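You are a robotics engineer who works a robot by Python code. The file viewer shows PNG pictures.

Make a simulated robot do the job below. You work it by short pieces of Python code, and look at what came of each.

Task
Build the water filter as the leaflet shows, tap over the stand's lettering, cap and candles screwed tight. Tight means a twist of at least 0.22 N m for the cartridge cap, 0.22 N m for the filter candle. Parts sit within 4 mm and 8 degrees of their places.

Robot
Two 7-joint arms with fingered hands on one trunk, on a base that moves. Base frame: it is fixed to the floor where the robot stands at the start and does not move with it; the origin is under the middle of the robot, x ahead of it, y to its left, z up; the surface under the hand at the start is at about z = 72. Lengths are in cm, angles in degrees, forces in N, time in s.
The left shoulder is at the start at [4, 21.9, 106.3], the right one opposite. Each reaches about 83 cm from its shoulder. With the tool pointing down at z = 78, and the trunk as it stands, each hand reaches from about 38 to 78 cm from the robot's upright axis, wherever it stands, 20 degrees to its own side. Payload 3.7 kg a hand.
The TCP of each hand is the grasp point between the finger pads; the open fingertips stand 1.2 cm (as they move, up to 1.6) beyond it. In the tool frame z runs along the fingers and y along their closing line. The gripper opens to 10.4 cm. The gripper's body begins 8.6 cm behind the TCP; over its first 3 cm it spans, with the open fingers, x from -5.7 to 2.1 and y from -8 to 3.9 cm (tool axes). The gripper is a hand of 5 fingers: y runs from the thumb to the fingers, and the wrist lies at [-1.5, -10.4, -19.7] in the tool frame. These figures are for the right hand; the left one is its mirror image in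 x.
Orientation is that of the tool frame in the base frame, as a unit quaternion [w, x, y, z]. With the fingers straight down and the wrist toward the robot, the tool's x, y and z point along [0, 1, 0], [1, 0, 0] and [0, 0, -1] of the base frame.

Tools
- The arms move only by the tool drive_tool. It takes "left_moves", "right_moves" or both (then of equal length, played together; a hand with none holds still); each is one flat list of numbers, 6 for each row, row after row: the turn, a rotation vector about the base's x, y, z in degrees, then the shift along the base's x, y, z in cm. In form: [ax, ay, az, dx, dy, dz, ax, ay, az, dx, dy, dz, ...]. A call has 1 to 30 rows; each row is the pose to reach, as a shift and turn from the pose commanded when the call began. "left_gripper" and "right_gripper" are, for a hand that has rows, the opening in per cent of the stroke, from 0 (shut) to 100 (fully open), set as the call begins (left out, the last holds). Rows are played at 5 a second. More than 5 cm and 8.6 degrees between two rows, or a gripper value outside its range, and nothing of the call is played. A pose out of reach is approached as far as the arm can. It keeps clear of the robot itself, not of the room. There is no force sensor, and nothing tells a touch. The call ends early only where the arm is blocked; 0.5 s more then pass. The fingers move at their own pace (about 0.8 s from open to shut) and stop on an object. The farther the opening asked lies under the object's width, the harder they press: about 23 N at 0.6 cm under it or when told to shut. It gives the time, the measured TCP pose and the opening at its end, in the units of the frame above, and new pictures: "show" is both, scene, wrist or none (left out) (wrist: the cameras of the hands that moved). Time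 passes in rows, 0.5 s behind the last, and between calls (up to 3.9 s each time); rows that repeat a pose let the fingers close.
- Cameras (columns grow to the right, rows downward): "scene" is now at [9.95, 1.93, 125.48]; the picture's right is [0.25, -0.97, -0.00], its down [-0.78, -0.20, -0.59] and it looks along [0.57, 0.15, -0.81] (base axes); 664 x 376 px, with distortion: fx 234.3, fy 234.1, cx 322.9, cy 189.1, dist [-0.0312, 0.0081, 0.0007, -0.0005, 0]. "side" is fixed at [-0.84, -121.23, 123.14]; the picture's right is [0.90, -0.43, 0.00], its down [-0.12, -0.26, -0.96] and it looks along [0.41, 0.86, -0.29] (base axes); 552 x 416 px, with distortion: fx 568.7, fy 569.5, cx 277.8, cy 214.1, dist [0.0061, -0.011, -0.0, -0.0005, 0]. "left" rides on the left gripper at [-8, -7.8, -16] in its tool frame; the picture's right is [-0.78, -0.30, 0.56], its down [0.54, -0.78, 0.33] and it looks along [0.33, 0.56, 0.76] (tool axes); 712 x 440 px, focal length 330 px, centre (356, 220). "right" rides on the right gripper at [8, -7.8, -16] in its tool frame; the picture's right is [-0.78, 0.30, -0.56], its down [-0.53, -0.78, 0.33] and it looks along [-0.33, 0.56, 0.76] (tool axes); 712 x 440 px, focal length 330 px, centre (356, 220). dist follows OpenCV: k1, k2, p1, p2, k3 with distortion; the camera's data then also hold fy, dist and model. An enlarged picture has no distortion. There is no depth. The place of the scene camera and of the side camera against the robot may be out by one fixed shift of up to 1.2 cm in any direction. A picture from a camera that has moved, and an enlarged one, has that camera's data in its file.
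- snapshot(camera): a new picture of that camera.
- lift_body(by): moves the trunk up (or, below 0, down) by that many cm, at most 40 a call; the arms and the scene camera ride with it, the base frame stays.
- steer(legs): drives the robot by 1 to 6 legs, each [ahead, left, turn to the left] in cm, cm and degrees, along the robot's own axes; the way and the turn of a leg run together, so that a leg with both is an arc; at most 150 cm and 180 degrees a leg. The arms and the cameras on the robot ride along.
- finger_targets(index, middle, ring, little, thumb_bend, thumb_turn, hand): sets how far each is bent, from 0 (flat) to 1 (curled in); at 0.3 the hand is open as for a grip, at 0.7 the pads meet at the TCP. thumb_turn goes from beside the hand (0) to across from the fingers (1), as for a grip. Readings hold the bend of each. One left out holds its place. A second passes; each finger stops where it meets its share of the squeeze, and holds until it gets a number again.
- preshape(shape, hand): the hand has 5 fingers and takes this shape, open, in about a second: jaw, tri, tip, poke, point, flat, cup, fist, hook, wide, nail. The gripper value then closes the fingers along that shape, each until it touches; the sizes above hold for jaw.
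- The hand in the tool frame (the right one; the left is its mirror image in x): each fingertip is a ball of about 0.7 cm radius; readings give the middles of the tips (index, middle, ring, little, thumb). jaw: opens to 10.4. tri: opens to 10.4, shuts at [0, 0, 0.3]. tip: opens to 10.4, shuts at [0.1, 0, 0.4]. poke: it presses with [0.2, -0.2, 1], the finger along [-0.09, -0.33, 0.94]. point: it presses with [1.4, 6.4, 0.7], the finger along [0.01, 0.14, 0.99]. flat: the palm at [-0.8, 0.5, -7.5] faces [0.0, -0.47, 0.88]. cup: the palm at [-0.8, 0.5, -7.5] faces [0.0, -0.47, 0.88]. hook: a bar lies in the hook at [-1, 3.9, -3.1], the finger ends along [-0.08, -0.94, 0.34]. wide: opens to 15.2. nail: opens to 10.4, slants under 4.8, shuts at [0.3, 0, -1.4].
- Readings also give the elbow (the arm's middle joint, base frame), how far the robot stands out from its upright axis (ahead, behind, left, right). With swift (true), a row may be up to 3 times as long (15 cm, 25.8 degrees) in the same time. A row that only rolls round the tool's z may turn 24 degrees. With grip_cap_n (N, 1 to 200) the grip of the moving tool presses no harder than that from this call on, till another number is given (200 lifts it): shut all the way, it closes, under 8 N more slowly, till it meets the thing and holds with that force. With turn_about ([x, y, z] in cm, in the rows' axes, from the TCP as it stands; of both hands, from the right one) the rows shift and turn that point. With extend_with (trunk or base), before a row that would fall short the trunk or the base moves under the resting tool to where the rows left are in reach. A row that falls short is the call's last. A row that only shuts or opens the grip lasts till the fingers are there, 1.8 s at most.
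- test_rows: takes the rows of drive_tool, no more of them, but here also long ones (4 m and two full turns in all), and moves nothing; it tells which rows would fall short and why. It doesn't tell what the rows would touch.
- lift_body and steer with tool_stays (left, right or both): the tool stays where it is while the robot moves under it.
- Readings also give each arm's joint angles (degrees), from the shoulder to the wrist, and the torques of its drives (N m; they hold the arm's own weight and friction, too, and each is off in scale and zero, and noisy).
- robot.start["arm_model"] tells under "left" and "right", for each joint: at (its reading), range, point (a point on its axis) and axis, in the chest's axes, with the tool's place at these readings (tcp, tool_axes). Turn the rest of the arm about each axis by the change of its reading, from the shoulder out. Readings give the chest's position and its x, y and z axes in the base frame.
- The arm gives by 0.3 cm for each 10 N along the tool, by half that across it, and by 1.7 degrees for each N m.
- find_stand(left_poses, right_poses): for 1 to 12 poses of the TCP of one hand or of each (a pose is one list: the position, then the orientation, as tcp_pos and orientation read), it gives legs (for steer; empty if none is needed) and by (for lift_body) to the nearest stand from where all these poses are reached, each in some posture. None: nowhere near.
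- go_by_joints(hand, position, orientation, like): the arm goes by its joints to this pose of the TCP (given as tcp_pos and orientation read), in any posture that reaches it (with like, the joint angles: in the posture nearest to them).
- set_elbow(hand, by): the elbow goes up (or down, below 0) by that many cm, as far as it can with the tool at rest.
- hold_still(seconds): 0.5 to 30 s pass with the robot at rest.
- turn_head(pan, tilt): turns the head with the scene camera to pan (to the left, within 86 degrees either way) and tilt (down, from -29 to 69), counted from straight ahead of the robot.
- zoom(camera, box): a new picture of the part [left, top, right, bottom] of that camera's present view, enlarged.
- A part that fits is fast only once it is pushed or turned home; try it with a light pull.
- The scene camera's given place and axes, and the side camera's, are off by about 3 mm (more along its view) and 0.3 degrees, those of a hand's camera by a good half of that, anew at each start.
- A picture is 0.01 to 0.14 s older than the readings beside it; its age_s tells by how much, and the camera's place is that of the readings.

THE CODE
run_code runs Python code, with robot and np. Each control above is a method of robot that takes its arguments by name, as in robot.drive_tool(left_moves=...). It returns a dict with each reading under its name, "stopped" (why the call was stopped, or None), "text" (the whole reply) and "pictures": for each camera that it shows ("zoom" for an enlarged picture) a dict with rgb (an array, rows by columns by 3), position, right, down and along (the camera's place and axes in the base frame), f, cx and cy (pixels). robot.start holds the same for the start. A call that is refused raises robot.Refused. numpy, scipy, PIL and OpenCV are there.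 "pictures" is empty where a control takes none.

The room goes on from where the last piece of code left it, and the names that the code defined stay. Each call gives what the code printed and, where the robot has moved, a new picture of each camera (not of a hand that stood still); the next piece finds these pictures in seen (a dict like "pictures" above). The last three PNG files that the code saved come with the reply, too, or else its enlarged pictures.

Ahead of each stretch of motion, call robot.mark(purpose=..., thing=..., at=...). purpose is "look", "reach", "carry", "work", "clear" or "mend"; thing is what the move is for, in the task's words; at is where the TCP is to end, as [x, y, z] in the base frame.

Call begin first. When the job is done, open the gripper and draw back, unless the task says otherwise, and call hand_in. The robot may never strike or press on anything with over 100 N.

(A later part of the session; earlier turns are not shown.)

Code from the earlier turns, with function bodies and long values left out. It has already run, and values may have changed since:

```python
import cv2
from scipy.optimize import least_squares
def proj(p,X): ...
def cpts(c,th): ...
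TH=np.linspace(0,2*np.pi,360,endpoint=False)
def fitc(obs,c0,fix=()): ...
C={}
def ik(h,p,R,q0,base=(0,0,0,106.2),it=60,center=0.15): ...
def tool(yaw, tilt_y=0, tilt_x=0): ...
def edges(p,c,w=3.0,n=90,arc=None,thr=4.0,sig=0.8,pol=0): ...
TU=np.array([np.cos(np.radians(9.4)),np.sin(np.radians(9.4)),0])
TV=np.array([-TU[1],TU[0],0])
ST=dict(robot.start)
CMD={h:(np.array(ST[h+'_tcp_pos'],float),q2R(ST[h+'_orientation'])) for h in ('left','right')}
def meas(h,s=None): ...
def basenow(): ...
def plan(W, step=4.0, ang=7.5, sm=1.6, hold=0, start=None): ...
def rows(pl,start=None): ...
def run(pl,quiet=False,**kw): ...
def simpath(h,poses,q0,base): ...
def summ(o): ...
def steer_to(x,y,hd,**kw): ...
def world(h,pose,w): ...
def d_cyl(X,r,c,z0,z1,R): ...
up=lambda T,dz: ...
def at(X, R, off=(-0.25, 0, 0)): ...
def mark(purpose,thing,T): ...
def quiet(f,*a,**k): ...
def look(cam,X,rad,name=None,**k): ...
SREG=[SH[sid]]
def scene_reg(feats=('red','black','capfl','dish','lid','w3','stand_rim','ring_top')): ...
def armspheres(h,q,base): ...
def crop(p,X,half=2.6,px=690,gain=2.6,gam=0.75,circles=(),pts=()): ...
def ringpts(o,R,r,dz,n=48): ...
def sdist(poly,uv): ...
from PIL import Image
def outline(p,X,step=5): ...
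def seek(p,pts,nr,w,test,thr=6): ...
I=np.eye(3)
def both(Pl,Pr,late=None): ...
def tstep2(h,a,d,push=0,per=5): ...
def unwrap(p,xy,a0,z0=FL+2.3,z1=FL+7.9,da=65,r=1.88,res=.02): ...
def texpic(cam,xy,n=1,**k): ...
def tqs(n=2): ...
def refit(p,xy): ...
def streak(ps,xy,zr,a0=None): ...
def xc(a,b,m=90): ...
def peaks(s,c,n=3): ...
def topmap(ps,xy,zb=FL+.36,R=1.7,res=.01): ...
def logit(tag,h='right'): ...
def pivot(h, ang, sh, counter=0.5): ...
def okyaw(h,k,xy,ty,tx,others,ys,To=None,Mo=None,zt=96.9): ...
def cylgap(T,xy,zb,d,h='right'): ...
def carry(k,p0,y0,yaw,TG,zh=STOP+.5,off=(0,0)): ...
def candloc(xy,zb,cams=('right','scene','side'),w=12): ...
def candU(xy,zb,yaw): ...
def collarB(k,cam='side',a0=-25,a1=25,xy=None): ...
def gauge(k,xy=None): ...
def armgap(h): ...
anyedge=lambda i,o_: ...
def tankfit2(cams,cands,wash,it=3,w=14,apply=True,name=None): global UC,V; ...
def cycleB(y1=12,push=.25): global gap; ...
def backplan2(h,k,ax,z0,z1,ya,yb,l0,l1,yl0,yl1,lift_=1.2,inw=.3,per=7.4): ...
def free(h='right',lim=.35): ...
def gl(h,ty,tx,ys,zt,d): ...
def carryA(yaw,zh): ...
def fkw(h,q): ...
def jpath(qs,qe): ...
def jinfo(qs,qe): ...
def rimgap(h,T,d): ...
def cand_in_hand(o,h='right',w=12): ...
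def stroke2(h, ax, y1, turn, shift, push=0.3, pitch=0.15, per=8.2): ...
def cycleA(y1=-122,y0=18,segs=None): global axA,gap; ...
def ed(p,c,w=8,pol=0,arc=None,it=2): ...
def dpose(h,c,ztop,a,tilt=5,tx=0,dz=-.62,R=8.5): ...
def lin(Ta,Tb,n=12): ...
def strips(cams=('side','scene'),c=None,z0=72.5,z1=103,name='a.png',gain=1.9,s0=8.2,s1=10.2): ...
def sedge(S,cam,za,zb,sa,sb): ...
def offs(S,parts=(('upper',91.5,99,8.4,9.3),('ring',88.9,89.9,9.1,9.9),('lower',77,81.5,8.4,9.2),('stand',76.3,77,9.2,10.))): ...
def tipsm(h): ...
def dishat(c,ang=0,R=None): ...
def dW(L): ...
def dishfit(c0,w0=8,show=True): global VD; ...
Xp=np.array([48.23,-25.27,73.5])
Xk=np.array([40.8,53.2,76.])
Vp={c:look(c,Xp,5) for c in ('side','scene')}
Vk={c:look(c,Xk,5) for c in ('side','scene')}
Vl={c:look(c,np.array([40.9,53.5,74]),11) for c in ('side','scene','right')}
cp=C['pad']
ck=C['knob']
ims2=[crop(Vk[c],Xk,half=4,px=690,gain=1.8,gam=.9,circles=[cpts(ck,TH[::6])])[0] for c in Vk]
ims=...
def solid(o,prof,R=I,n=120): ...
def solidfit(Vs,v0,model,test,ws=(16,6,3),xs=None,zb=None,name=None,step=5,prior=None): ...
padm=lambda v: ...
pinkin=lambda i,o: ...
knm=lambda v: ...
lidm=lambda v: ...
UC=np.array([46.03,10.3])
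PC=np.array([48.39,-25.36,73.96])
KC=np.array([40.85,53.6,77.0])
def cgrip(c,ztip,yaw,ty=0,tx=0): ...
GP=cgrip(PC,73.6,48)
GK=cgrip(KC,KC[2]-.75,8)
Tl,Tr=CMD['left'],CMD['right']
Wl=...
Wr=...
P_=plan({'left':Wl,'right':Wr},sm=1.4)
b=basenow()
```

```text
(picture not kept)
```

```python
p=look('scene',np.array([42,62,75.]),30); Image.fromarray((255*np.clip(p['rgb']*2/255.,0,1)**.85).astype(np.uint8)).save('a.png'); pw=p
im=(255*np.clip(p['rgb']*2/255.,0,1)**.85).astype(np.uint8).copy()
for v_,col in ((58,(255,0,0)),(60,(0,255,0)),(62,(255,255,0)),(64,(255,0,255))):
    for a in proj(p,np.array([u*TU+v_*TV+[0,0,72.33] for u in np.arange(20,85,1.5)])): cv2.circle(im,(int(a[0]),int(a[1])),1,col,-1)
Image.fromarray(im).resize((im.shape[1]*2,im.shape[0]*2)).save('a.png')
for yaw in (-40,-25,-10,5):
  for ty,tx in ((0,0),(0,10),(0,-10),(8,0),(-8,0)):
    G_=cgrip(KC,KC[2]-.75,yaw,ty,tx); o=simpath('left',lin(CMD['left'],up(G_,15))+lin(up(G_,15),G_,5),np.array(ST['left_joint angles']),b); x=o[-1]
    X_,r_=armspheres('left',x[0],b); print(yaw,ty,tx,x[0].round().astype(int).tolist(),x[3].round(),'v %.1f'%(X_@TV+r_).max())
```

```text
-40 0 0 [7, 65, -25, 60, 116, -51, -82] [ 10.  51. 110.] v 59.7
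-40 0 10 [21, 69, -45, 64, 109, -48, -69] [ 12.  52. 112.] v 56.9
-40 0 -10 [1, 56, -5, 54, 115, -60, -92] [  8.  49. 106.] v 62.2
-40 8 0 [6, 73, -38, 70, 128, -34, -88] [  9.  53. 113.] v 57.9
-40 -8 0 [14, 56, -15, 48, 104, -68, -81] [ 12.  49. 107.] v 61.5
-25 0 0 [8, 73, -40, 69, 127, -31, -69] [  9.  53. 113.] v 57.9
-25 0 10 [23, 73, -54, 70, 109, -36, -50] [ 11.  53. 114.] v 55.9
-25 0 -10 [-11, 55, 4, 67, 110, -45, -75] [  5.  49. 105.] v 59.8
-25 8 0 [12, 78, -52, 78, 126, -17, -67] [  9.  54. 116.] v 56.9
-25 -8 0 [6, 64, -23, 59, 117, -49, -67] [  9.  51. 109.] v 60.2
-10 0 0 [15, 78, -56, 77, 120, -14, -44] [  9.  54. 116.] v 56.9
-10 0 10 [27, 76, -63, 75, 98, -27, -22] [ 11.  53. 116.] v 56.2
-10 0 -10 [-19, 64, -6, 77, 115, -20, -58] [  3.  51. 110.] v 56.8
-10 8 0 [26, 80, -71, 84, 60, -8, 15] [ 10.  54. 117.] v 57.0
-10 -8 0 [6, 73, -39, 69, 129, -28, -54] [  9.  53. 113.] v 58.3
5 0 0 [25, 80, -70, 84, 49, -10, 42] [ 10.  54. 117.] v 57.0
5 0 10 [30, 77, -68, 80, 76, -25, 14] [ 11.  53. 116.] v 56.4
5 0 -10 [24, 81, -76, 85, -53, -12, 144] [  9.  54. 118.] v 57.2
5 8 0 [26, 80, -71, 89, 22, -20, 64] [ 10.  54. 117.] v 56.9
5 -8 0 [14, 79, -56, 78, 117, -11, -24] [  9.  54. 116.] v 57.0
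at 770 s; pictures: a.png
```

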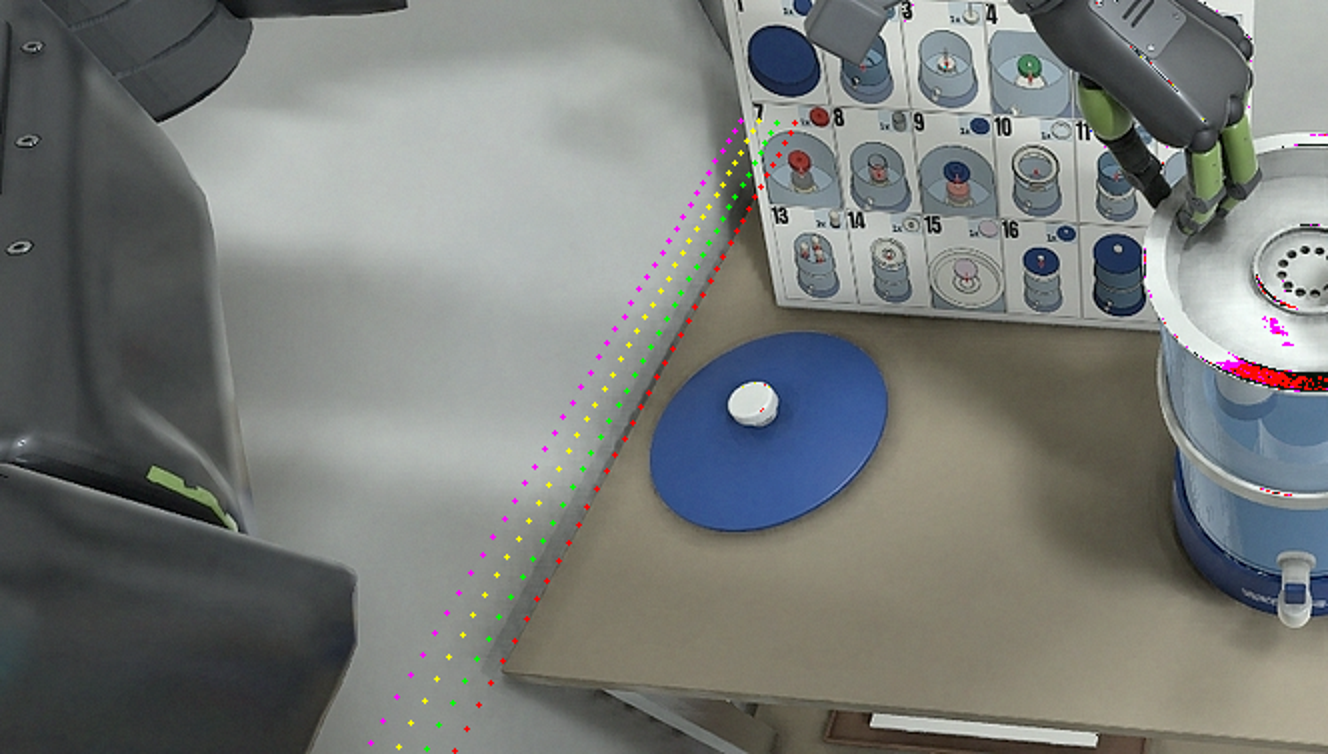

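```python
def sim0(h,poses,q=None,center=0.0):
    q=np.array(ST[h+'_joint angles']) if q is None else q; out=[]; b=basenow()
    for p,R in poses:
        q,e,m,el=ik(h,p,R,q,b,it=25,center=center); out.append((q.copy(),e,m,el))
    return out
def leftway(yaw,ty=-3):
    G_=cgrip(KC,KC[2]-.75,yaw,ty,0)
    return G_,[(Tl[0]+[0,0,.1],Tl[1],.05),(Tl[0]+[0,0,5],Tl[1],2.2),(np.array([46,32,105.]),tool(-80)),(np.array([42.5,46,91.]),tool(-80+(yaw+80)*.7)),(G_[0]+[0,0,5.5],G_[1])]
for yaw in (-30,-15,0,20,40):
    G_,W_=leftway(yaw); Q=plan({'left':W_},sm=1.4)['left']+[G_]; o=sim0('left',Q)
    vs=[(armspheres('left',x[0],b)[0]@TV+armspheres('left',x[0],b)[1]) for x in o]
    print(yaw,len(Q),'vmax %.1f (wrist %.1f)'%(max(v.max() for v in vs),max(v[-1] for v in vs)),'q6max %d'%max(x[0][5] for x in o),o[-1][0].round().astype(int).tolist(),o[-1][3].round(),'u %.1f'%max(float((world('left',T,6)[0]@TU+world('left',T,6)[1]).max()) for T in Q))
print(ST['stands out'])
Image.fromarray(np.zeros((8,8,3),np.uint8)).save('a.png')
```

```text
-30 19 vmax 59.4 (wrist 59.4) q6max -33 [47, 75, -93, 63, 160, -34, -92] [ 13.  53. 116.] u 58.5
-15 20 vmax 58.0 (wrist 57.4) q6max -18 [46, 78, -94, 72, 160, -19, -79] [ 12.  54. 118.] u 58.5
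0 21 vmax 58.3 (wrist 55.0) q6max -5 [45, 80, -94, 80, 127, -5, -35] [ 11.  54. 118.] u 58.5
20 24 vmax 58.4 (wrist 51.4) q6max -15 [72, 79, -127, 87, 4, -16, 110] [ 13.  54. 120.] u 58.5
40 27 vmax 58.4 (wrist 47.7) q6max -33 [79, 75, -135, 92, 14, -33, 122] [ 15.  53. 120.] u 58.5
[53.6, 28.6, 52.9, 43.1]
at 770 s; pictures: a.png
```

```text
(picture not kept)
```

```python
def simb(h,poses,b,q=None,center=0.0):
    q=np.array(ST[h+'_joint angles']) if q is None else q; out=[]
    for p,R in poses:
        q,e,m,el=ik(h,p,R,q,b,it=25,center=center); out.append((q.copy(),e,m,el))
    return out
print(ST['left_elbow'])
for by in (-5,-7,-9):
  b2=(1.9,by,-.3,123.4)
  for yaw in (-30,-15,0):
    G_,W_=leftway(yaw); Q=plan({'left':W_},sm=1.4)['left']+[G_]; o=simb('left',Q,b2)
    print(by,yaw,'elbow v %.1f'%max(x[3]@TV for x in o),'wrist v %.1f'%max(armspheres('left',x[0],b2)[0][-1]@TV for x in o),'q6max %d'%max(x[0][5] for x in o),o[-1][0].round().astype(int).tolist(),'err %.2f'%max(x[1] for x in o))
Image.fromarray(np.zeros((8,8,3),np.uint8)).save('a.png')
```

```text
[26.93, 46.18, 125.99]
-5 -30 elbow v 46.2 wrist v 54.8 q6max -44 [44, 69, -88, 41, 163, -49, -98] err 0.00
-5 -15 elbow v 46.6 wrist v 52.8 q6max -30 [37, 75, -81, 55, 161, -32, -84] err 0.00
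-5 0 elbow v 46.9 wrist v 50.4 q6max -16 [34, 78, -80, 65, 155, -17, -66] err 0.00
-7 -30 elbow v 44.0 wrist v 54.8 q6max -48 [42, 64, -82, 30, 159, -56, -99] err 0.00
-7 -15 elbow v 44.5 wrist v 52.8 q6max -34 [38, 72, -81, 47, 162, -38, -86] err 0.00
-7 0 elbow v 44.9 wrist v 50.4 q6max -19 [35, 77, -81, 59, 159, -21, -71] err 0.00
-9 -30 elbow v 41.8 wrist v 54.8 q6max -52 [44, 56, -82, 10, 160, -66, -103] err 0.30
-9 -15 elbow v 42.4 wrist v 52.8 q6max -39 [38, 69, -81, 37, 163, -44, -89] err 0.00
-9 0 elbow v 42.8 wrist v 50.4 q6max -24 [36, 75, -82, 52, 163, -26, -74] err 0.00
at 770 s; pictures: a.png
```

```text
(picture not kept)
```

```python
Tl,Tr=CMD['left'],CMD['right']
Wl=[(Tl[0]+[0,0,.1],Tl[1],.05),(Tl[0]+[0,0,5],Tl[1],2.2),(np.array([47.5,28,107.]),tool(-92)),(np.array([46.5,36,105.]),tool(-78)),(np.array([45.5,41,102.]),tool(-62))]
Wr=[(Tr[0]+[0,0,.1],Tr[1],.05),(Tr[0]+[0,0,5],Tr[1],2.2),(np.array([45.5,-11,105.5]),tool(64)),(np.array([48,-17,95.]),tool(52)),(GP[0]+[0,8,5.5],GP[1])]
P_=plan({'left':Wl,'right':Wr},sm=1.4); print(len(P_['left']))
t=robot.test_rows(**rows(P_))['text']; assert 'every row is in reach' in t,t
for h in CMD:
    o=simb(h,P_[h],b); print(h,summ(o),o[-1][0].round(),[round(float(d_cyl(*world(h,T,5.7),UC,60,101.4,9.45)),1) for T in P_[h]])
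    if h=='left': assert max(x[3]@TV for x in o)<50.5
mark('clear','dish',P_['right'][-1])
run(P_,left_gripper=55,right_gripper=55); print(ST['stands out'])
S=strips(z0=72.5,z1=104)
```

```text
16
left err 0.00 margin 32 elbow 89..94 v 41..51 z>125 [ 105.   81. -110.   91.  124.  -64.  -61.] [-0.8, -0.8, -0.5, 1.6, 3.3, 3.9, 4.3, 5.6, 7.3, 9.2, 11.3, 12.8, 13.9, 15.0, 16.2, 16.6]
Traceback (most recent call last):
  File "code295", line 8, in <module>
    if h=='left': assert max(x[3]@TV for x in o)<50.5
                         ^^^^^^^^^^^^^^^^^^^^^^^^^^^^
AssertionError
at 770 s; pictures: scene, side
```

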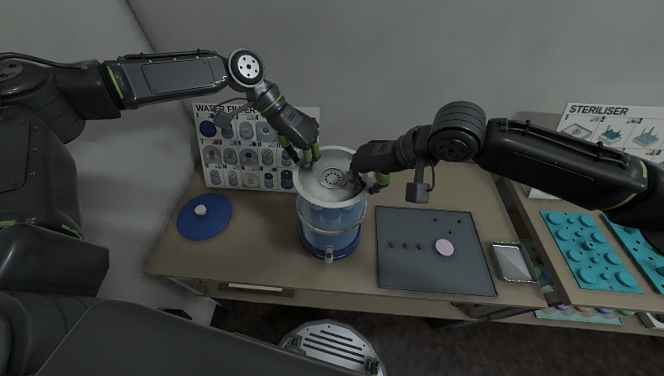

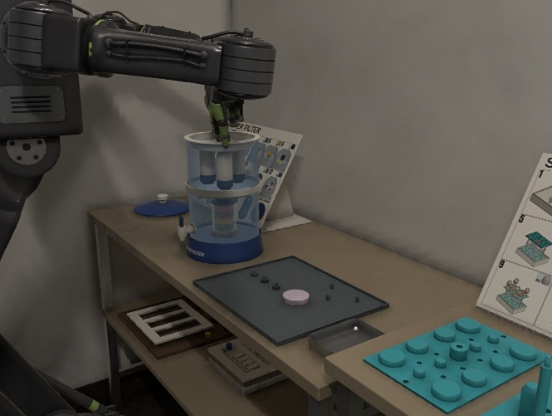

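```python
Wl=[(Tl[0]+[0,0,.1],Tl[1],.05),(Tl[0]+[0,0,5],Tl[1],2.2),(np.array([47.7,25,106.5]),tool(-96)),(np.array([47.3,31,105.]),tool(-88)),(np.array([47,34,103.]),tool(-82))]
P_=plan({'left':Wl,'right':Wr},sm=1.4); print(len(P_['left']))
t=robot.test_rows(**rows(P_))['text']; assert 'every row is in reach' in t,t
for h in CMD:
    o=simb(h,P_[h],b); print(h,summ(o),o[-1][0].round(),[round(float(d_cyl(*world(h,T,5.7),UC,60,101.4,9.45)),1) for T in P_[h]])
    if h=='left': assert max(x[3]@TV for x in o)<49.5
mark('clear','dish',P_['right'][-1])
run(P_,left_gripper=55,right_gripper=55); print(ST['stands out'],np.array(ST['left_elbow'])@TV)
S=strips(z0=72.5,z1=104)
```

```text
16
left err 0.00 margin 31 elbow 88..94 v 41..48 z>126 [ 103.   70. -108.   89.  130.  -69.  -72.] [-0.8, -0.8, -0.5, 1.6, 3.3, 3.7, 3.8, 4.1, 4.6, 5.6, 7.0, 7.9, 8.4, 8.9, 9.5, 9.7]
right err 0.00 margin 29 elbow 94..114 v -50..-41 z>112 [ 56.  51. -90.  94.  66. -29.  -0.] [-0.7, -0.7, -0.2, 1.8, 3.5, 3.6, 4.4, 7.2, 9.0, 10.4, 12.4, 13.4, 13.6, 13.7, 13.9, 14.0]
t 774.5 stopped None base [  1.81   1.04  -0.3  123.26]
  left tcp [ 46.99  34.22 103.01] err [-0.01  0.22  0.01] rot err [ 0.12 -0.11 -0.09] w 5.7 q [104, 70, -109, 88, 130, -70, -72] elb [18, 52, 126]
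  right tcp [ 48.34 -17.23  79.35] err [-0.05  0.13 -0.1 ] rot err [ 0.13 -0.3  -0.2 ] w 5.84 q [56, 51, -89, 95, 64, -30, 1] elb [23, -45, 112]
[53.0, 28.8, 57.4, 52.1] 48.02194775268902
at 774 s; pictures: scene, right, left, side, a.png
```

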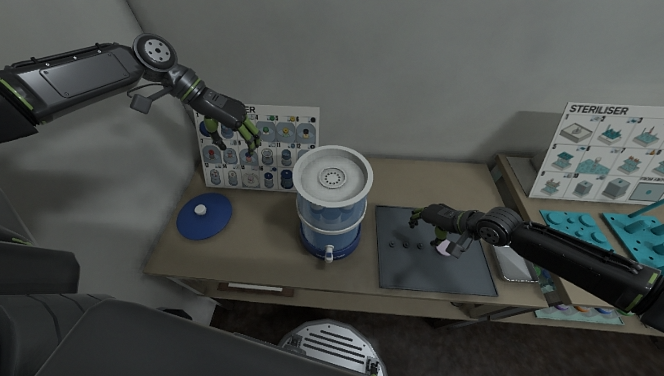

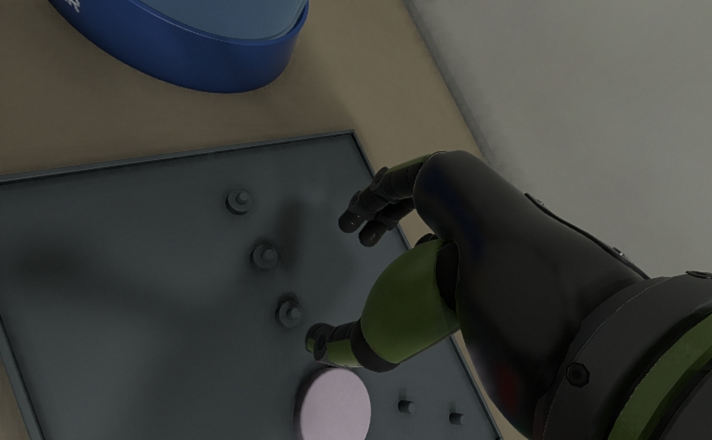

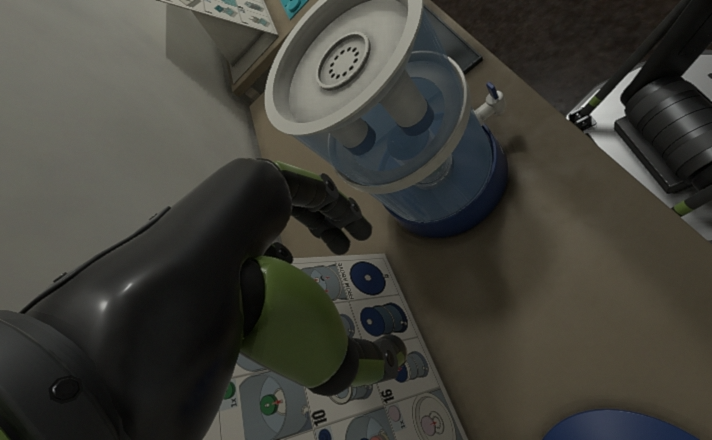

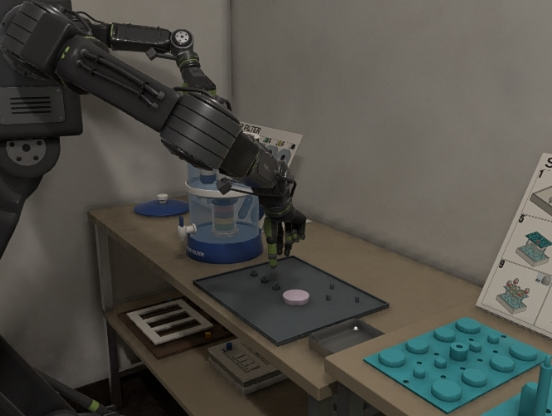

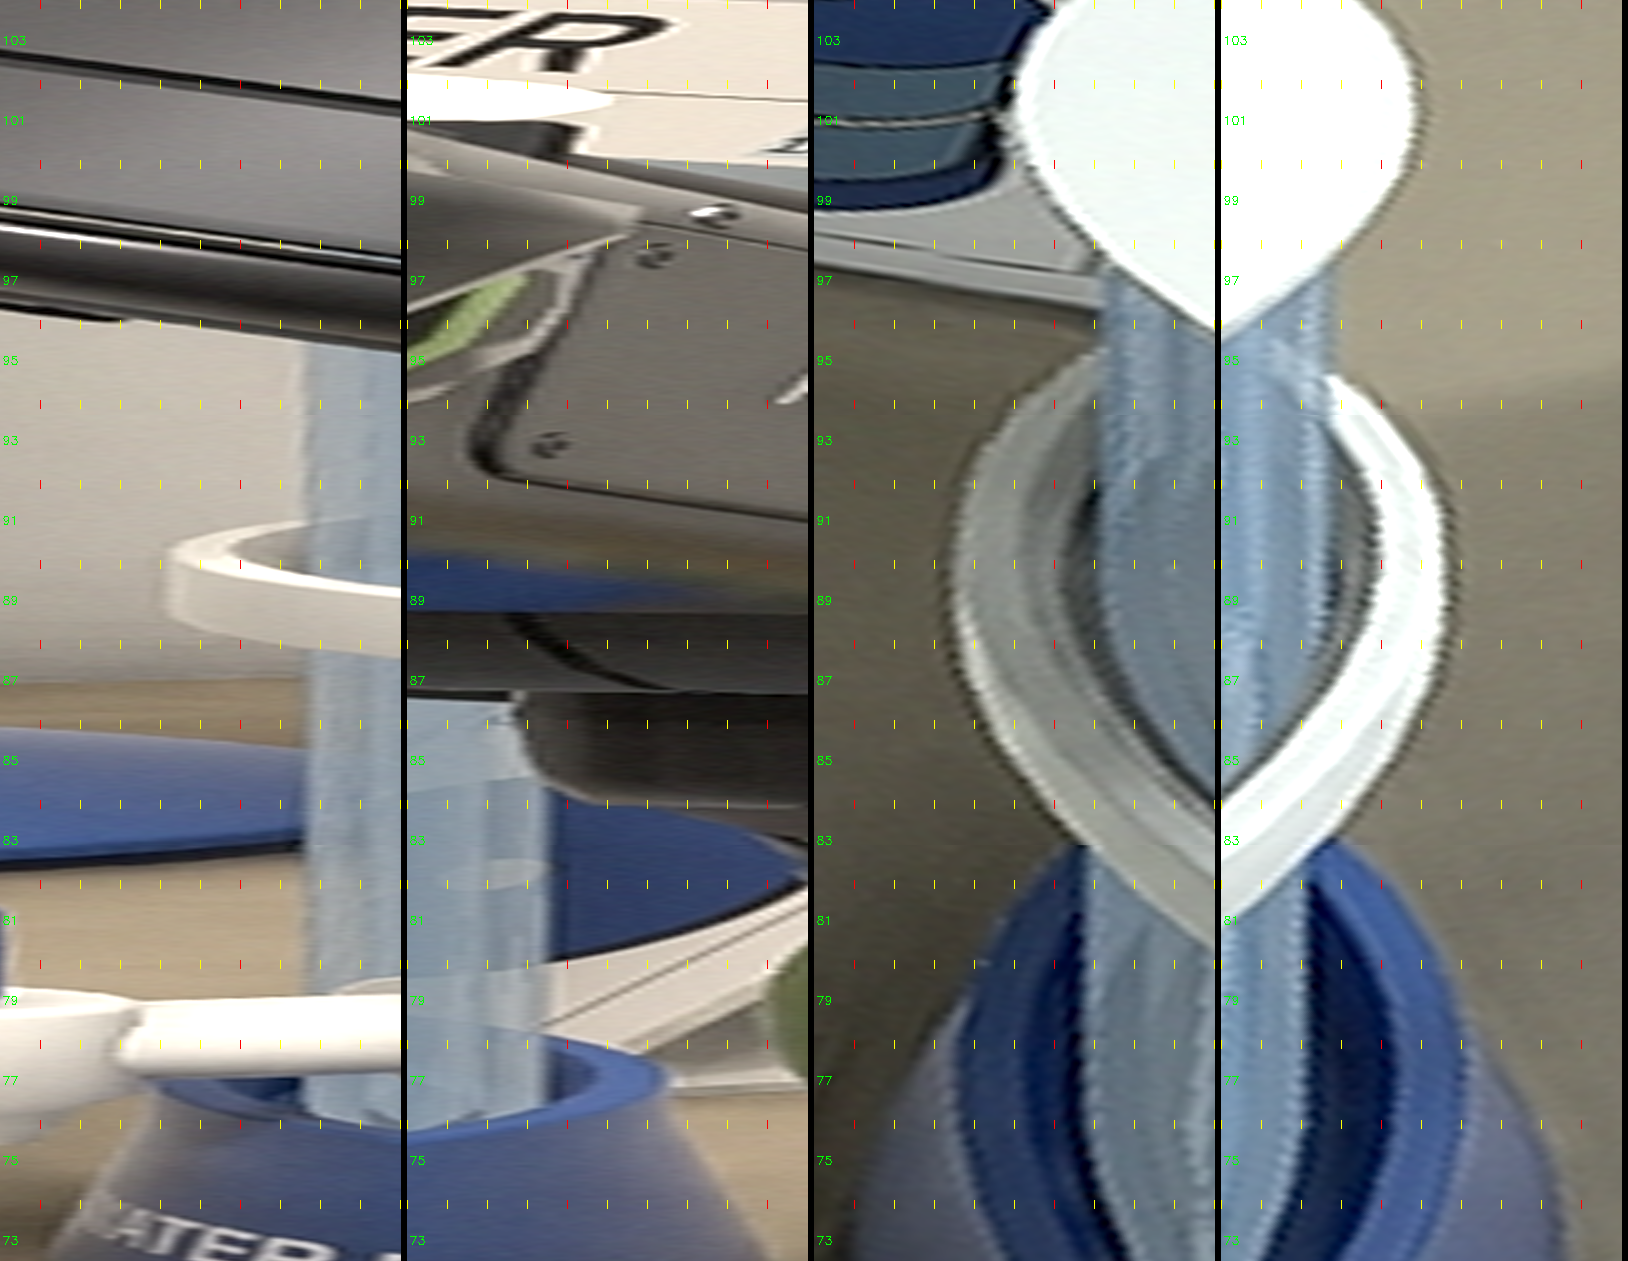

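```python
b=basenow(); mark('reach','pad',up(GP,5.5))
r=steer_to(b[0],b[1]-8.1,b[2],tool_stays='left')
quiet(scene_reg,('lid','stand_rim','ring_top')); print(SREG)
Vp={'right':look('right',PC,5)}
vp=solidfit(Vp,np.r_[PC,2.7,1.24],padm,pinkin,ws=(24,8,3),name='a.png',prior=[1,1,1,.001,.001])
```

```text
t 776.9 stopped None base [  1.72  -7.03  -0.2  123.3 ]
  left tcp [ 46.91  34.22 103.01] err [-0.09  0.22  0.01] rot err [ 0.01 -0.11  0.02] w 5.7 q [101, 72, -106, 75, 131, -80, -84] elb [17, 44, 125]
  right tcp [ 48.42 -25.24  79.58] err [0.09 0.11 0.09] rot err [ 0.09 -0.4  -0.3 ] w 5.84 q [56, 52, -89, 95, 64, -30, 1] elb [23, -53, 111]
[array([-0.08,  0.74, -0.38,  0.38,  0.17,  0.36])]
[ 48.26 -25.63  74.29   2.7    1.24] inl 132/137 [('right', 132)]
at 777 s; pictures: scene, right, side, a.png
```

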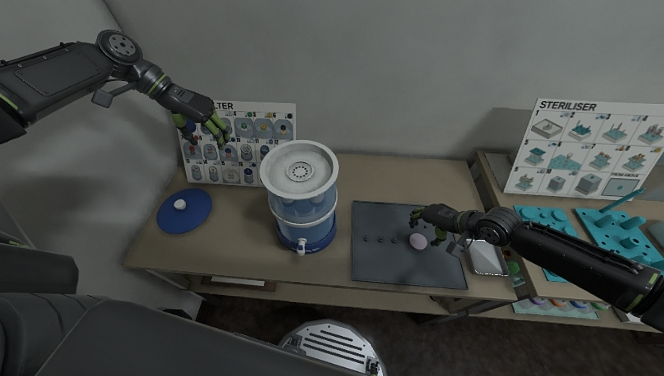

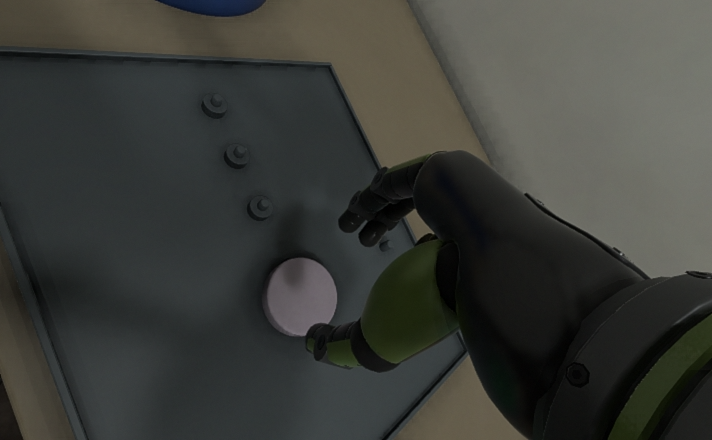

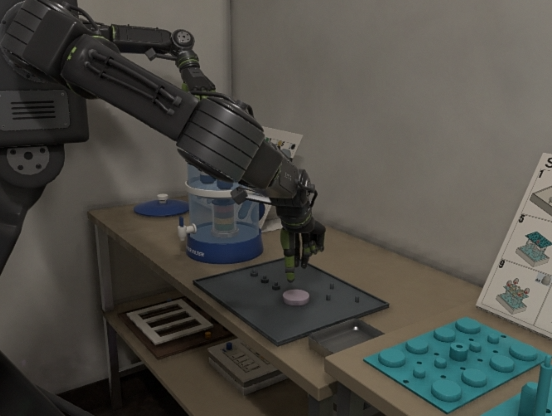

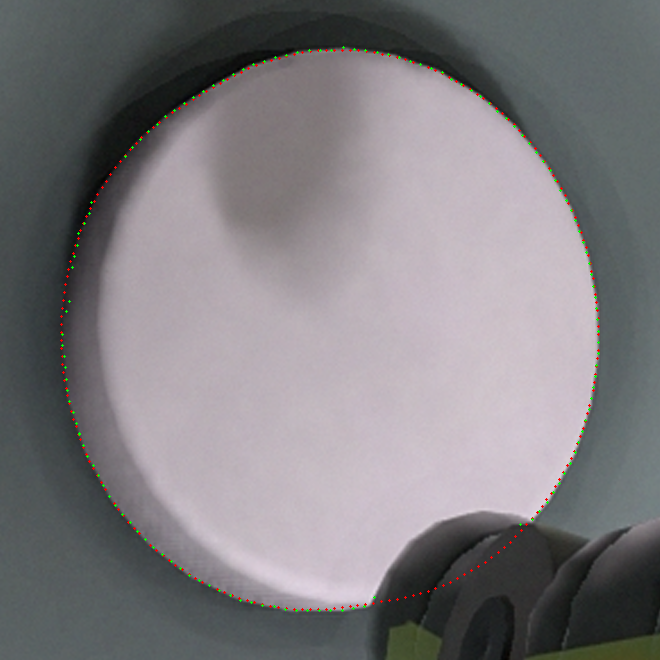

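```python
vp=solidfit(Vp,np.r_[48.4,-25.6,73.96,2.73,1.24],padm,pinkin,ws=(8,3),prior=[1,1,.001,1,.001])
PCr=np.r_[vp[0],vp[1]*.8+PC[1]*.2,73.96]
T=cgrip(PCr,73.66,48,-2); e=meas('right')[0]-CMD['right'][0]; GP=(T[0]-e*[.5,.5,0],T[1])
Pr=plan({'right':[(GP[0]+[0,0,1.5],GP[1],1.6),(GP[0],GP[1],.7)]},sm=1.3)['right']
GK=cgrip(KC,KC[2]-.75,-3,-3)
Pl=plan({'left':[(np.array([43,45,92.]),tool(-32)),(GK[0]+[0,0,5.5],GK[1])]},sm=1.4)['left']
P_=both(Pl,Pr); b=basenow(); o=simb('left',Pl+[GK],b); print(len(Pl),len(Pr),summ(o),o[-1][0].round(),'u',max(float((world('left',T,6)[0]@TU+world('left',T,6)[1]).max()) for T in Pl))
t=robot.test_rows(**rows({'left':Pl+[up(GK,2),GK]}))['text']; assert 'every row is in reach' in t,t
assert max(x[3]@TV for x in o)<48
mark('reach','pad',GP)
run(P_,right_gripper=72); print(ST['stands out'],np.array(ST['left_elbow'])@TV)
print(tipsm('right').round(2))
Vp={c:look(c,PC,5) for c in ('right','side','scene')}
vp=solidfit({'right':Vp['right']},np.r_[PCr,2.73,1.24],padm,pinkin,ws=(16,6,3),prior=[1,1,1,.001,.001])
Vk={c:look(c,KC,4) for c in ('left',)}
vk=solidfit(Vk,np.r_[KC,1.72,1.21],knm,lambda i,o:i.sum(1)>o.sum(1)+15,ws=(40,12,4),name='b.png',prior=[1,1,1,.001,.001])
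Image.fromarray(np.hstack([crop(Vp[c],PC,half=6,px=640,gain=2.2,pts=tipsm('right'))[0] for c in Vp])).save('a.png')
```

```text
[ 48.43 -25.62  73.96   2.74   1.24] inl 132/138 [('right', 133)]
12 6 err 0.00 margin 2 elbow 56..82 v 41..45 z>116 [ 37.  76. -82.  56. 161. -24. -74.] u 57.60438372401353
t 780.3 stopped None base [  1.71  -7.05  -0.2  123.16]
  left tcp [40.82 53.73 82.14] err [-0.03  0.11  0.04] rot err [ 0.25  0.23 -0.17] w 5.7 q [70, 83, -115, 66, 158, -24, -67] elb [10, 46, 121]
  right tcp [ 48.34 -25.55  73.99] err [-0.04  0.06 -0.02] rot err [ 0.13 -0.38 -0.09] w 7.67 q [50, 47, -90, 87, 59, -24, 0] elb [23, -51, 109]
[53.0, 28.9, 69.4, 50.3] 43.685428850111705
[[ 50.66 -21.8   73.57]
 [ 52.04 -22.91  73.62]
 [ 45.26 -29.06  73.69]]
[ 48.43 -25.61  74.04   2.73   1.24] inl 86/91 [('right', 86)]
[40.89 53.52 76.77  1.72  1.21] inl 126/126 [('left', 121)]
at 780 s; pictures: scene, right, left, side, b.png, a.png
```

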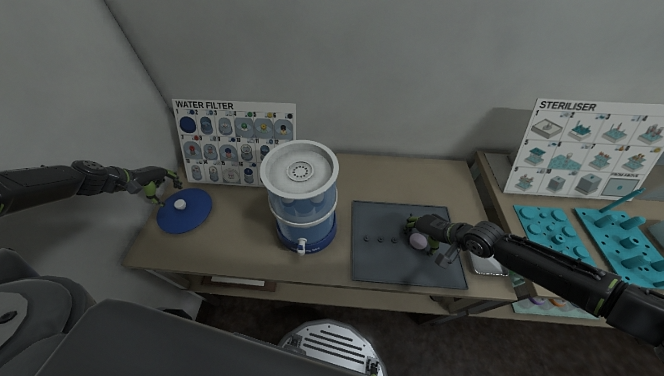

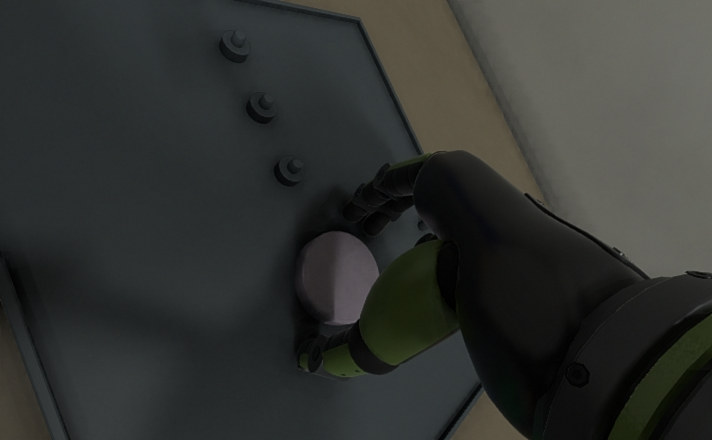

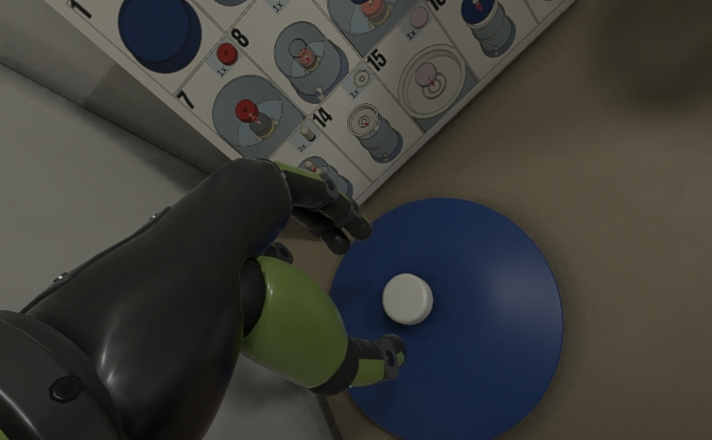

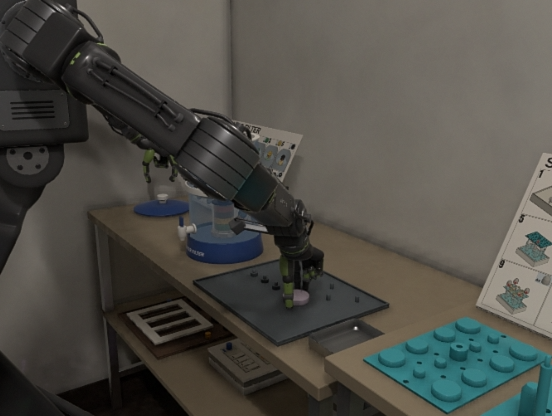

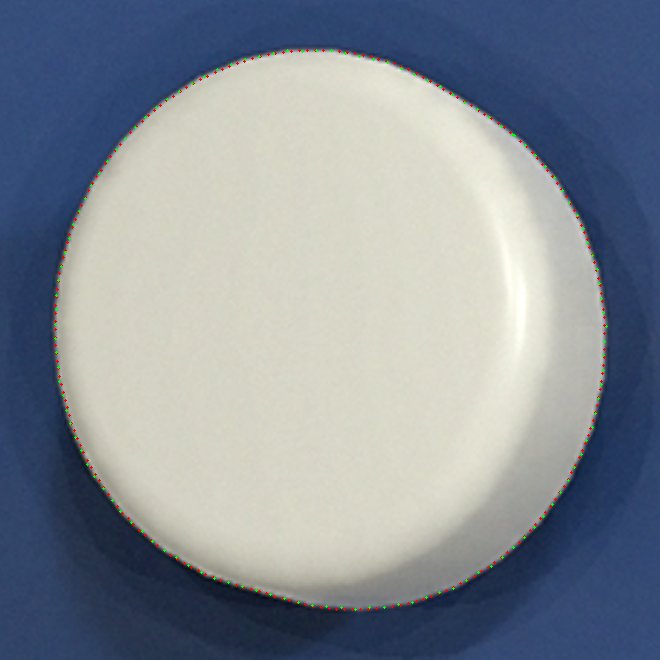

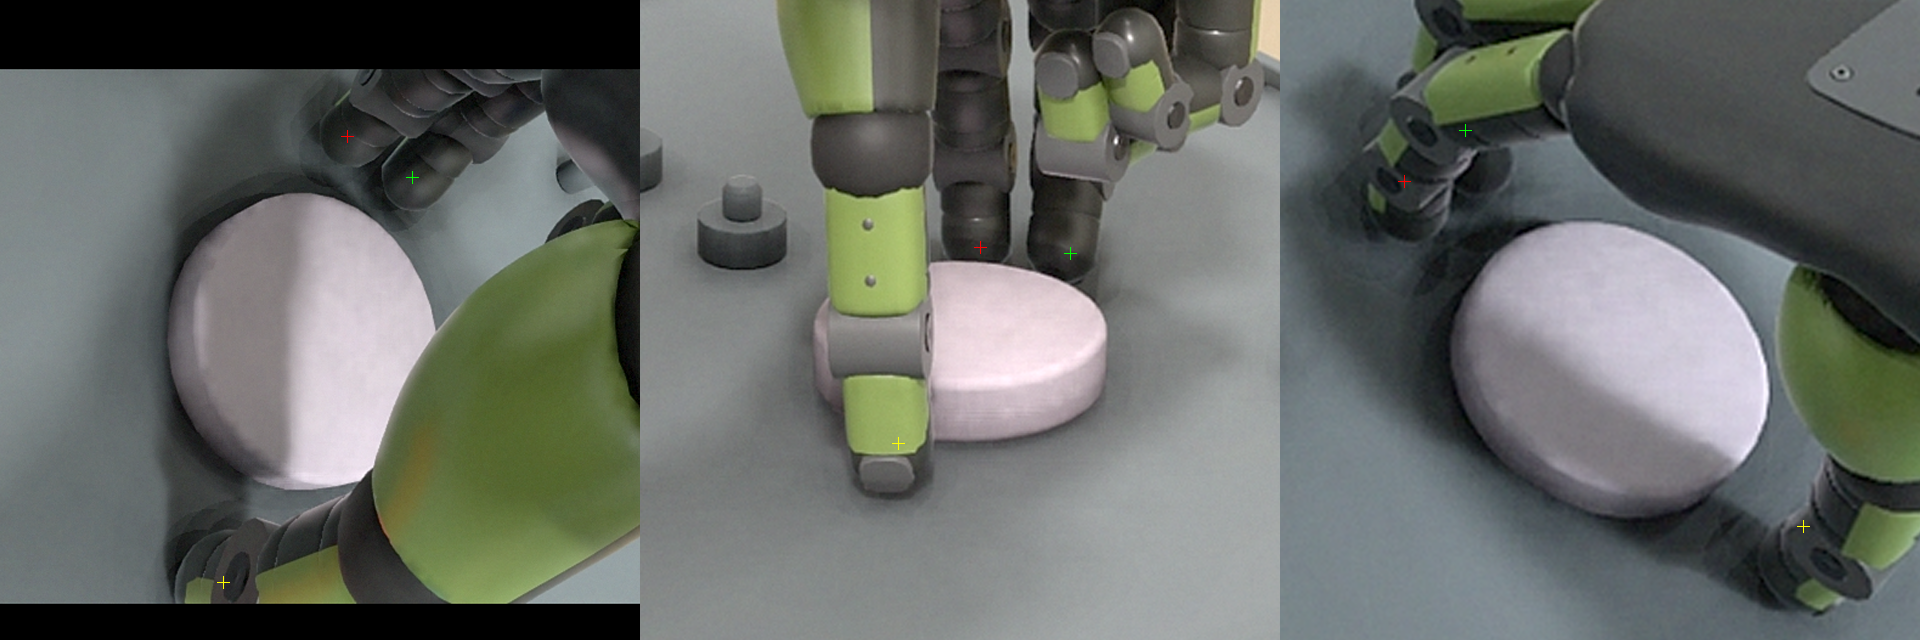

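```python
KC=np.array([40.87,53.5,76.85]); T=cgrip(KC,KC[2]-.75,-3,-3); e=meas('left')[0]-CMD['left'][0]; GK=(T[0]-e*.5,T[1])
Pl=plan({'left':[(GK[0]+[0,0,1.2],GK[1],2),(GK[0],GK[1],.8)]},sm=1.3)['left']
mark('reach','pad',GP)
run(both(Pl,[CMD['right']]),right_gripper=0,grip_cap_n=12)
print(np.array(ST['right_fingertips'])[[0,1,4]].tolist(),tipsm('right').round(2).tolist()); print(tipsm('left').round(2).tolist())
Vp={c:look(c,PC,5) for c in ('right','side')}
vp=solidfit({'right':Vp['right']},np.r_[48.43,-25.6,74,2.73,1.24],padm,pinkin,ws=(16,6,3),prior=[1,1,1,.001,.001])
Vk={c:look(c,KC,4) for c in ('left','side','scene')}
vk=solidfit({'left':Vk['left']},np.r_[KC,1.715,1.21],knm,lambda i,o:i.sum(1)>o.sum(1)+15,ws=(30,12,4),prior=[1,1,1,.001,.001])
Image.fromarray(np.hstack([crop(Vp[c],PC,half=5,px=640,gain=2.2,pts=tipsm('right'))[0] for c in Vp])).save('a.png')
Image.fromarray(np.hstack([crop(Vk[c],KC,half=5,px=640,gain=2.2,pts=tipsm('left'))[0] for c in Vk])).save('b.png')
```

```text
t 782.0 stopped None base [  1.71  -7.06  -0.2  123.16]
  left tcp [40.86 53.69 76.43] err [-0.03  0.23  0.  ] rot err [ 0.25  0.4  -0.17] w 5.7 q [42, 76, -90, 56, 165, -24, -77] elb [12, 45, 116]
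  right tcp [ 48.34 -25.54  74.  ] err [-0.04  0.07 -0.01] rot err [ 0.13 -0.38 -0.09] w 4.65 q [50, 47, -90, 87, 59, -24, 0] elb [23, -51, 109]
[[0.82, 2.78, 0.38], [-0.86, 2.62, 0.36], [-0.02, -3.66, 0.31]] [[49.61, -22.94, 73.61], [50.75, -24.18, 73.69], [45.91, -28.28, 73.67]]
[[44.32, 52.65, 76.1], [44.4, 54.43, 75.97], [37.12, 53.9, 76.15]]
[ 45.51 -25.79  77.75   1.95   1.24] inl 52/84 [('right', 79)]
[40.91 53.54 76.78  1.71  1.21] inl 123/123 [('left', 118)]
at 782 s; pictures: scene, right, left, side, a.png, b.png
```

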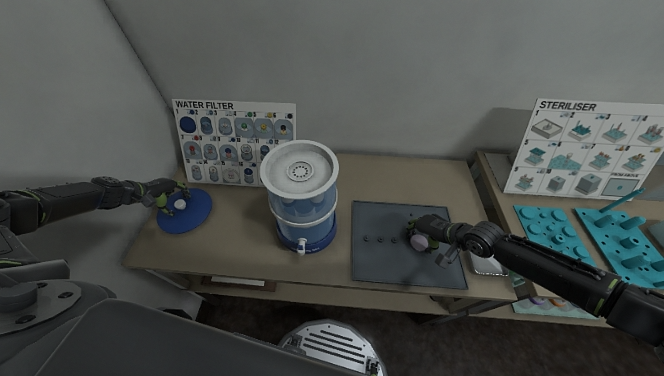

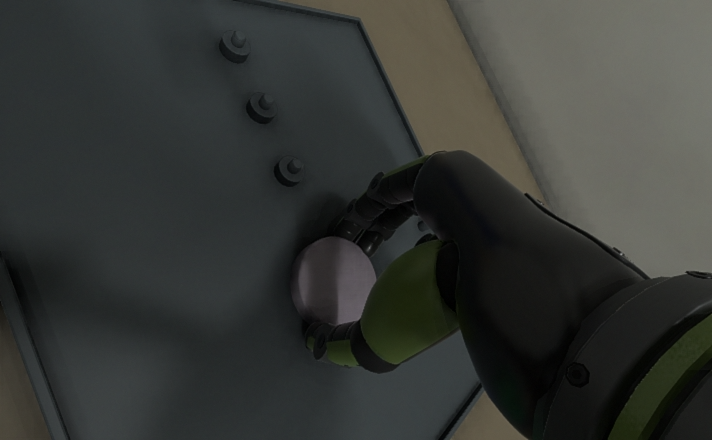

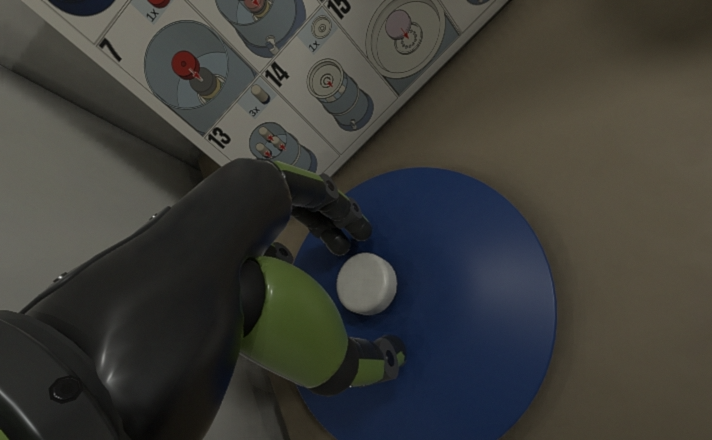

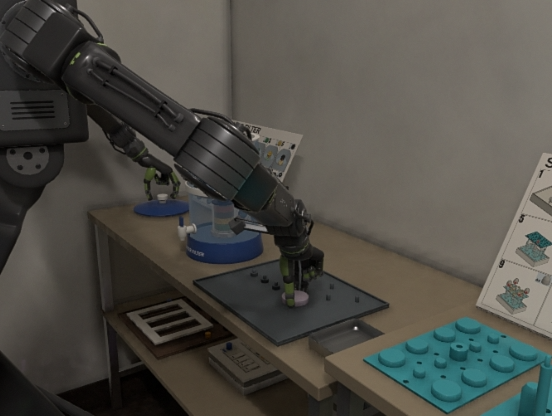

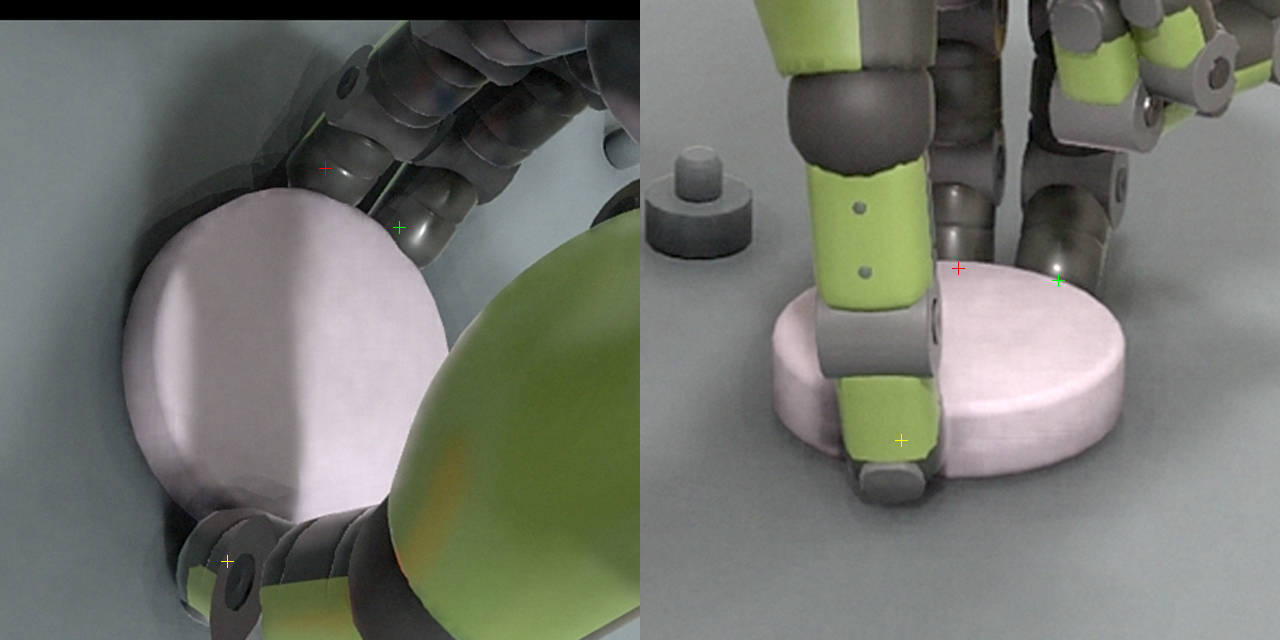

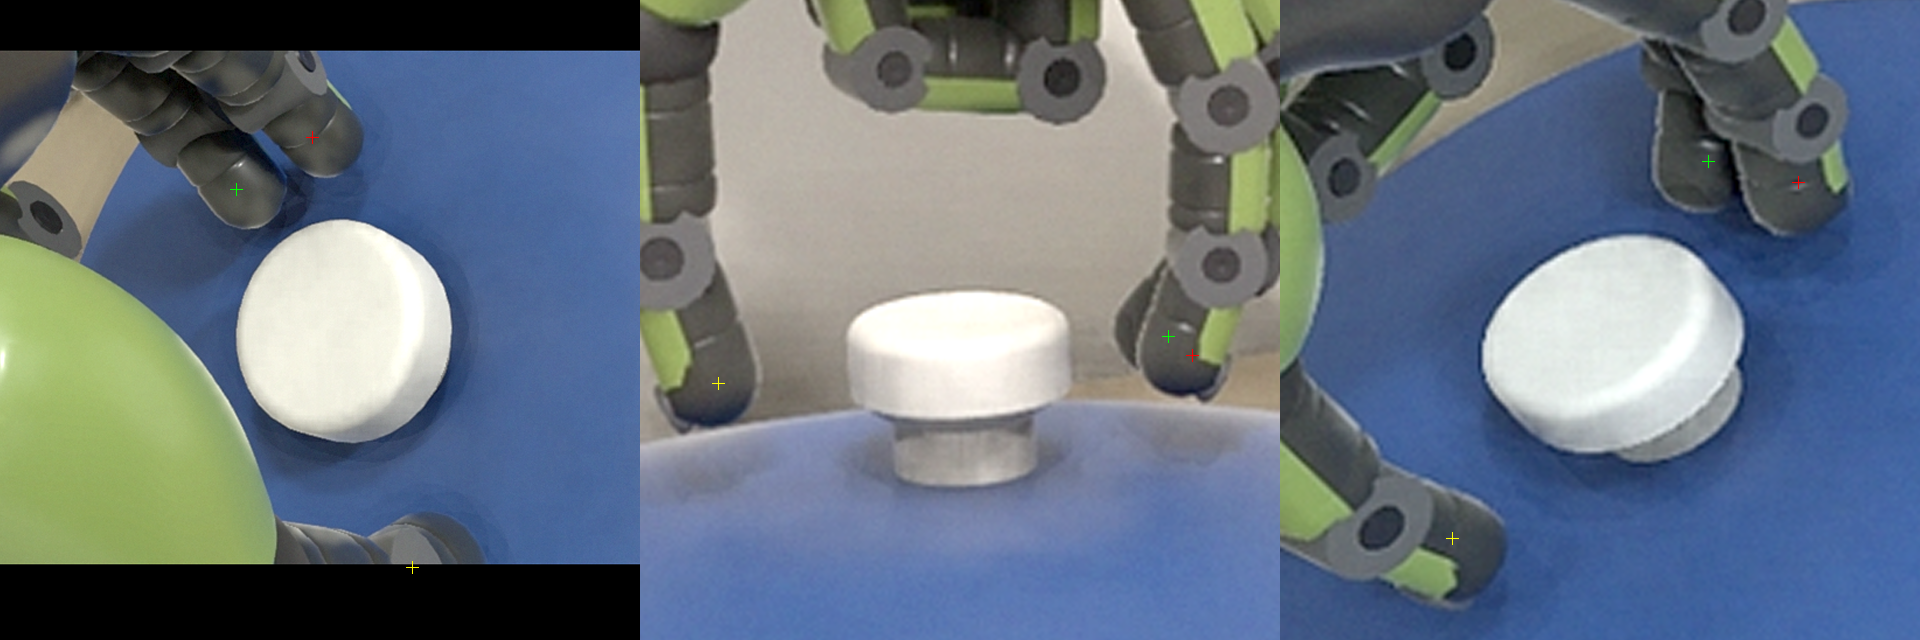

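```python
def solidfit2(Vs,v0,model,test,ws=(16,6,3),xs=None,zb=None,name=None,step=5,mask=None):
    v=np.array(v0,float); zb=zb or {}
    for w in ws:
        D=[]
        for c,p in Vs.items():
            e=seek(p,*outline(p,model(v)+[0,0,zb.get(c,0)],step),w,test,4)
            if len(e)>5: D.append((c,p,e))
        f=lambda v:np.concatenate([sdist(proj(p,model(v)+[0,0,zb.get(c,0)]),e) for c,p,e in D])
        s=least_squares(f,v,loss='cauchy',f_scale=max(.8,w/6),x_scale=.1 if xs is None else xs); v=s.x
    print(v.round(2),'inl %d/%d'%((np.abs(s.fun)<1.2).sum(),len(s.fun)),[(d[0],len(d[2])) for d in D])
    if name:
        ims=[]
        for c,p,e in D:
            X=model(v)+[0,0,zb.get(c,0)]; q=proj(p,X); lo,hi=q.min(0),q.max(0); m=(lo+hi)/2; k=500/(hi-lo).max()
            im=cv2.warpAffine((255*np.clip(p['rgb']*1.8/255.,0,1)**.85).astype(np.uint8),np.array([[k,0,330-k*m[0]+(k-1)/2],[0,k,330-k*m[1]+(k-1)/2]]),(660,660),flags=cv2.INTER_CUBIC)
            for a in (outline(p,X,8/k)[0]-m)*k+330: cv2.circle(im,(int(a[0]),int(a[1])),1,(255,0,0),-1)
            for a in (e-m)*k+330: cv2.circle(im,(int(a[0]),int(a[1])),1,(0,255,0),-1)
            ims.append(im)
        Image.fromarray(np.hstack(ims)).save(name)
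    return v
vp=solidfit2({'right':Vp['right']},[48.15,-25.9],lambda v:padm([v[0],v[1],74.03,2.73,1.24]),pinkin,ws=(12,6,3),name='a.png')
p,R=meas('right'); PT=R.T@(np.r_[vp,74.03]-p); PN=R.T@np.array([0,0,1.]); print('pad top in tool',PT,PN)
# the dish's centre ring
Xd=np.array([46.03,10.3,99.8]); pd2=look('scene',Xd,10.5); pd3=look('scene',Xd,4.5)
co=np.array([46.03,10.3,101.37,9.2]); e=edges(pd2,co,w=16,pol=-1,n=120); c1=fitc([(pd2,e)],co,fix=(3,)); e=edges(pd2,c1[0],w=4,pol=-1,n=120); c1=fitc([(pd2,e)],co,fix=(3,)); print('flange',c1)
c=c1[0]
im,inv=crop(pd3,np.r_[c[:2],c[2]-1.5],half=4,px=900,gain=1.3,gam=1.2,circles=[cpts([c[0],c[1],c[2]-1.42,3.2],TH[::4]),cpts([c[0],c[1],c[2]-1.42,2.95],TH[::4]),cpts([c[0],c[1],c[2]-1.85,2.95],TH[::4])]); Image.fromarray(im).save('b.png')
```

```text
[ 48.11 -25.9 ] inl 70/78 [('right', 78)]
pad top in tool [-0.07 -0.42 -0.03] [-0.04  0.01 -1.  ]
flange (array([ 45.31,   9.99, 101.72,   9.2 ]), 0.86)
at 782 s; pictures: a.png, b.png
```

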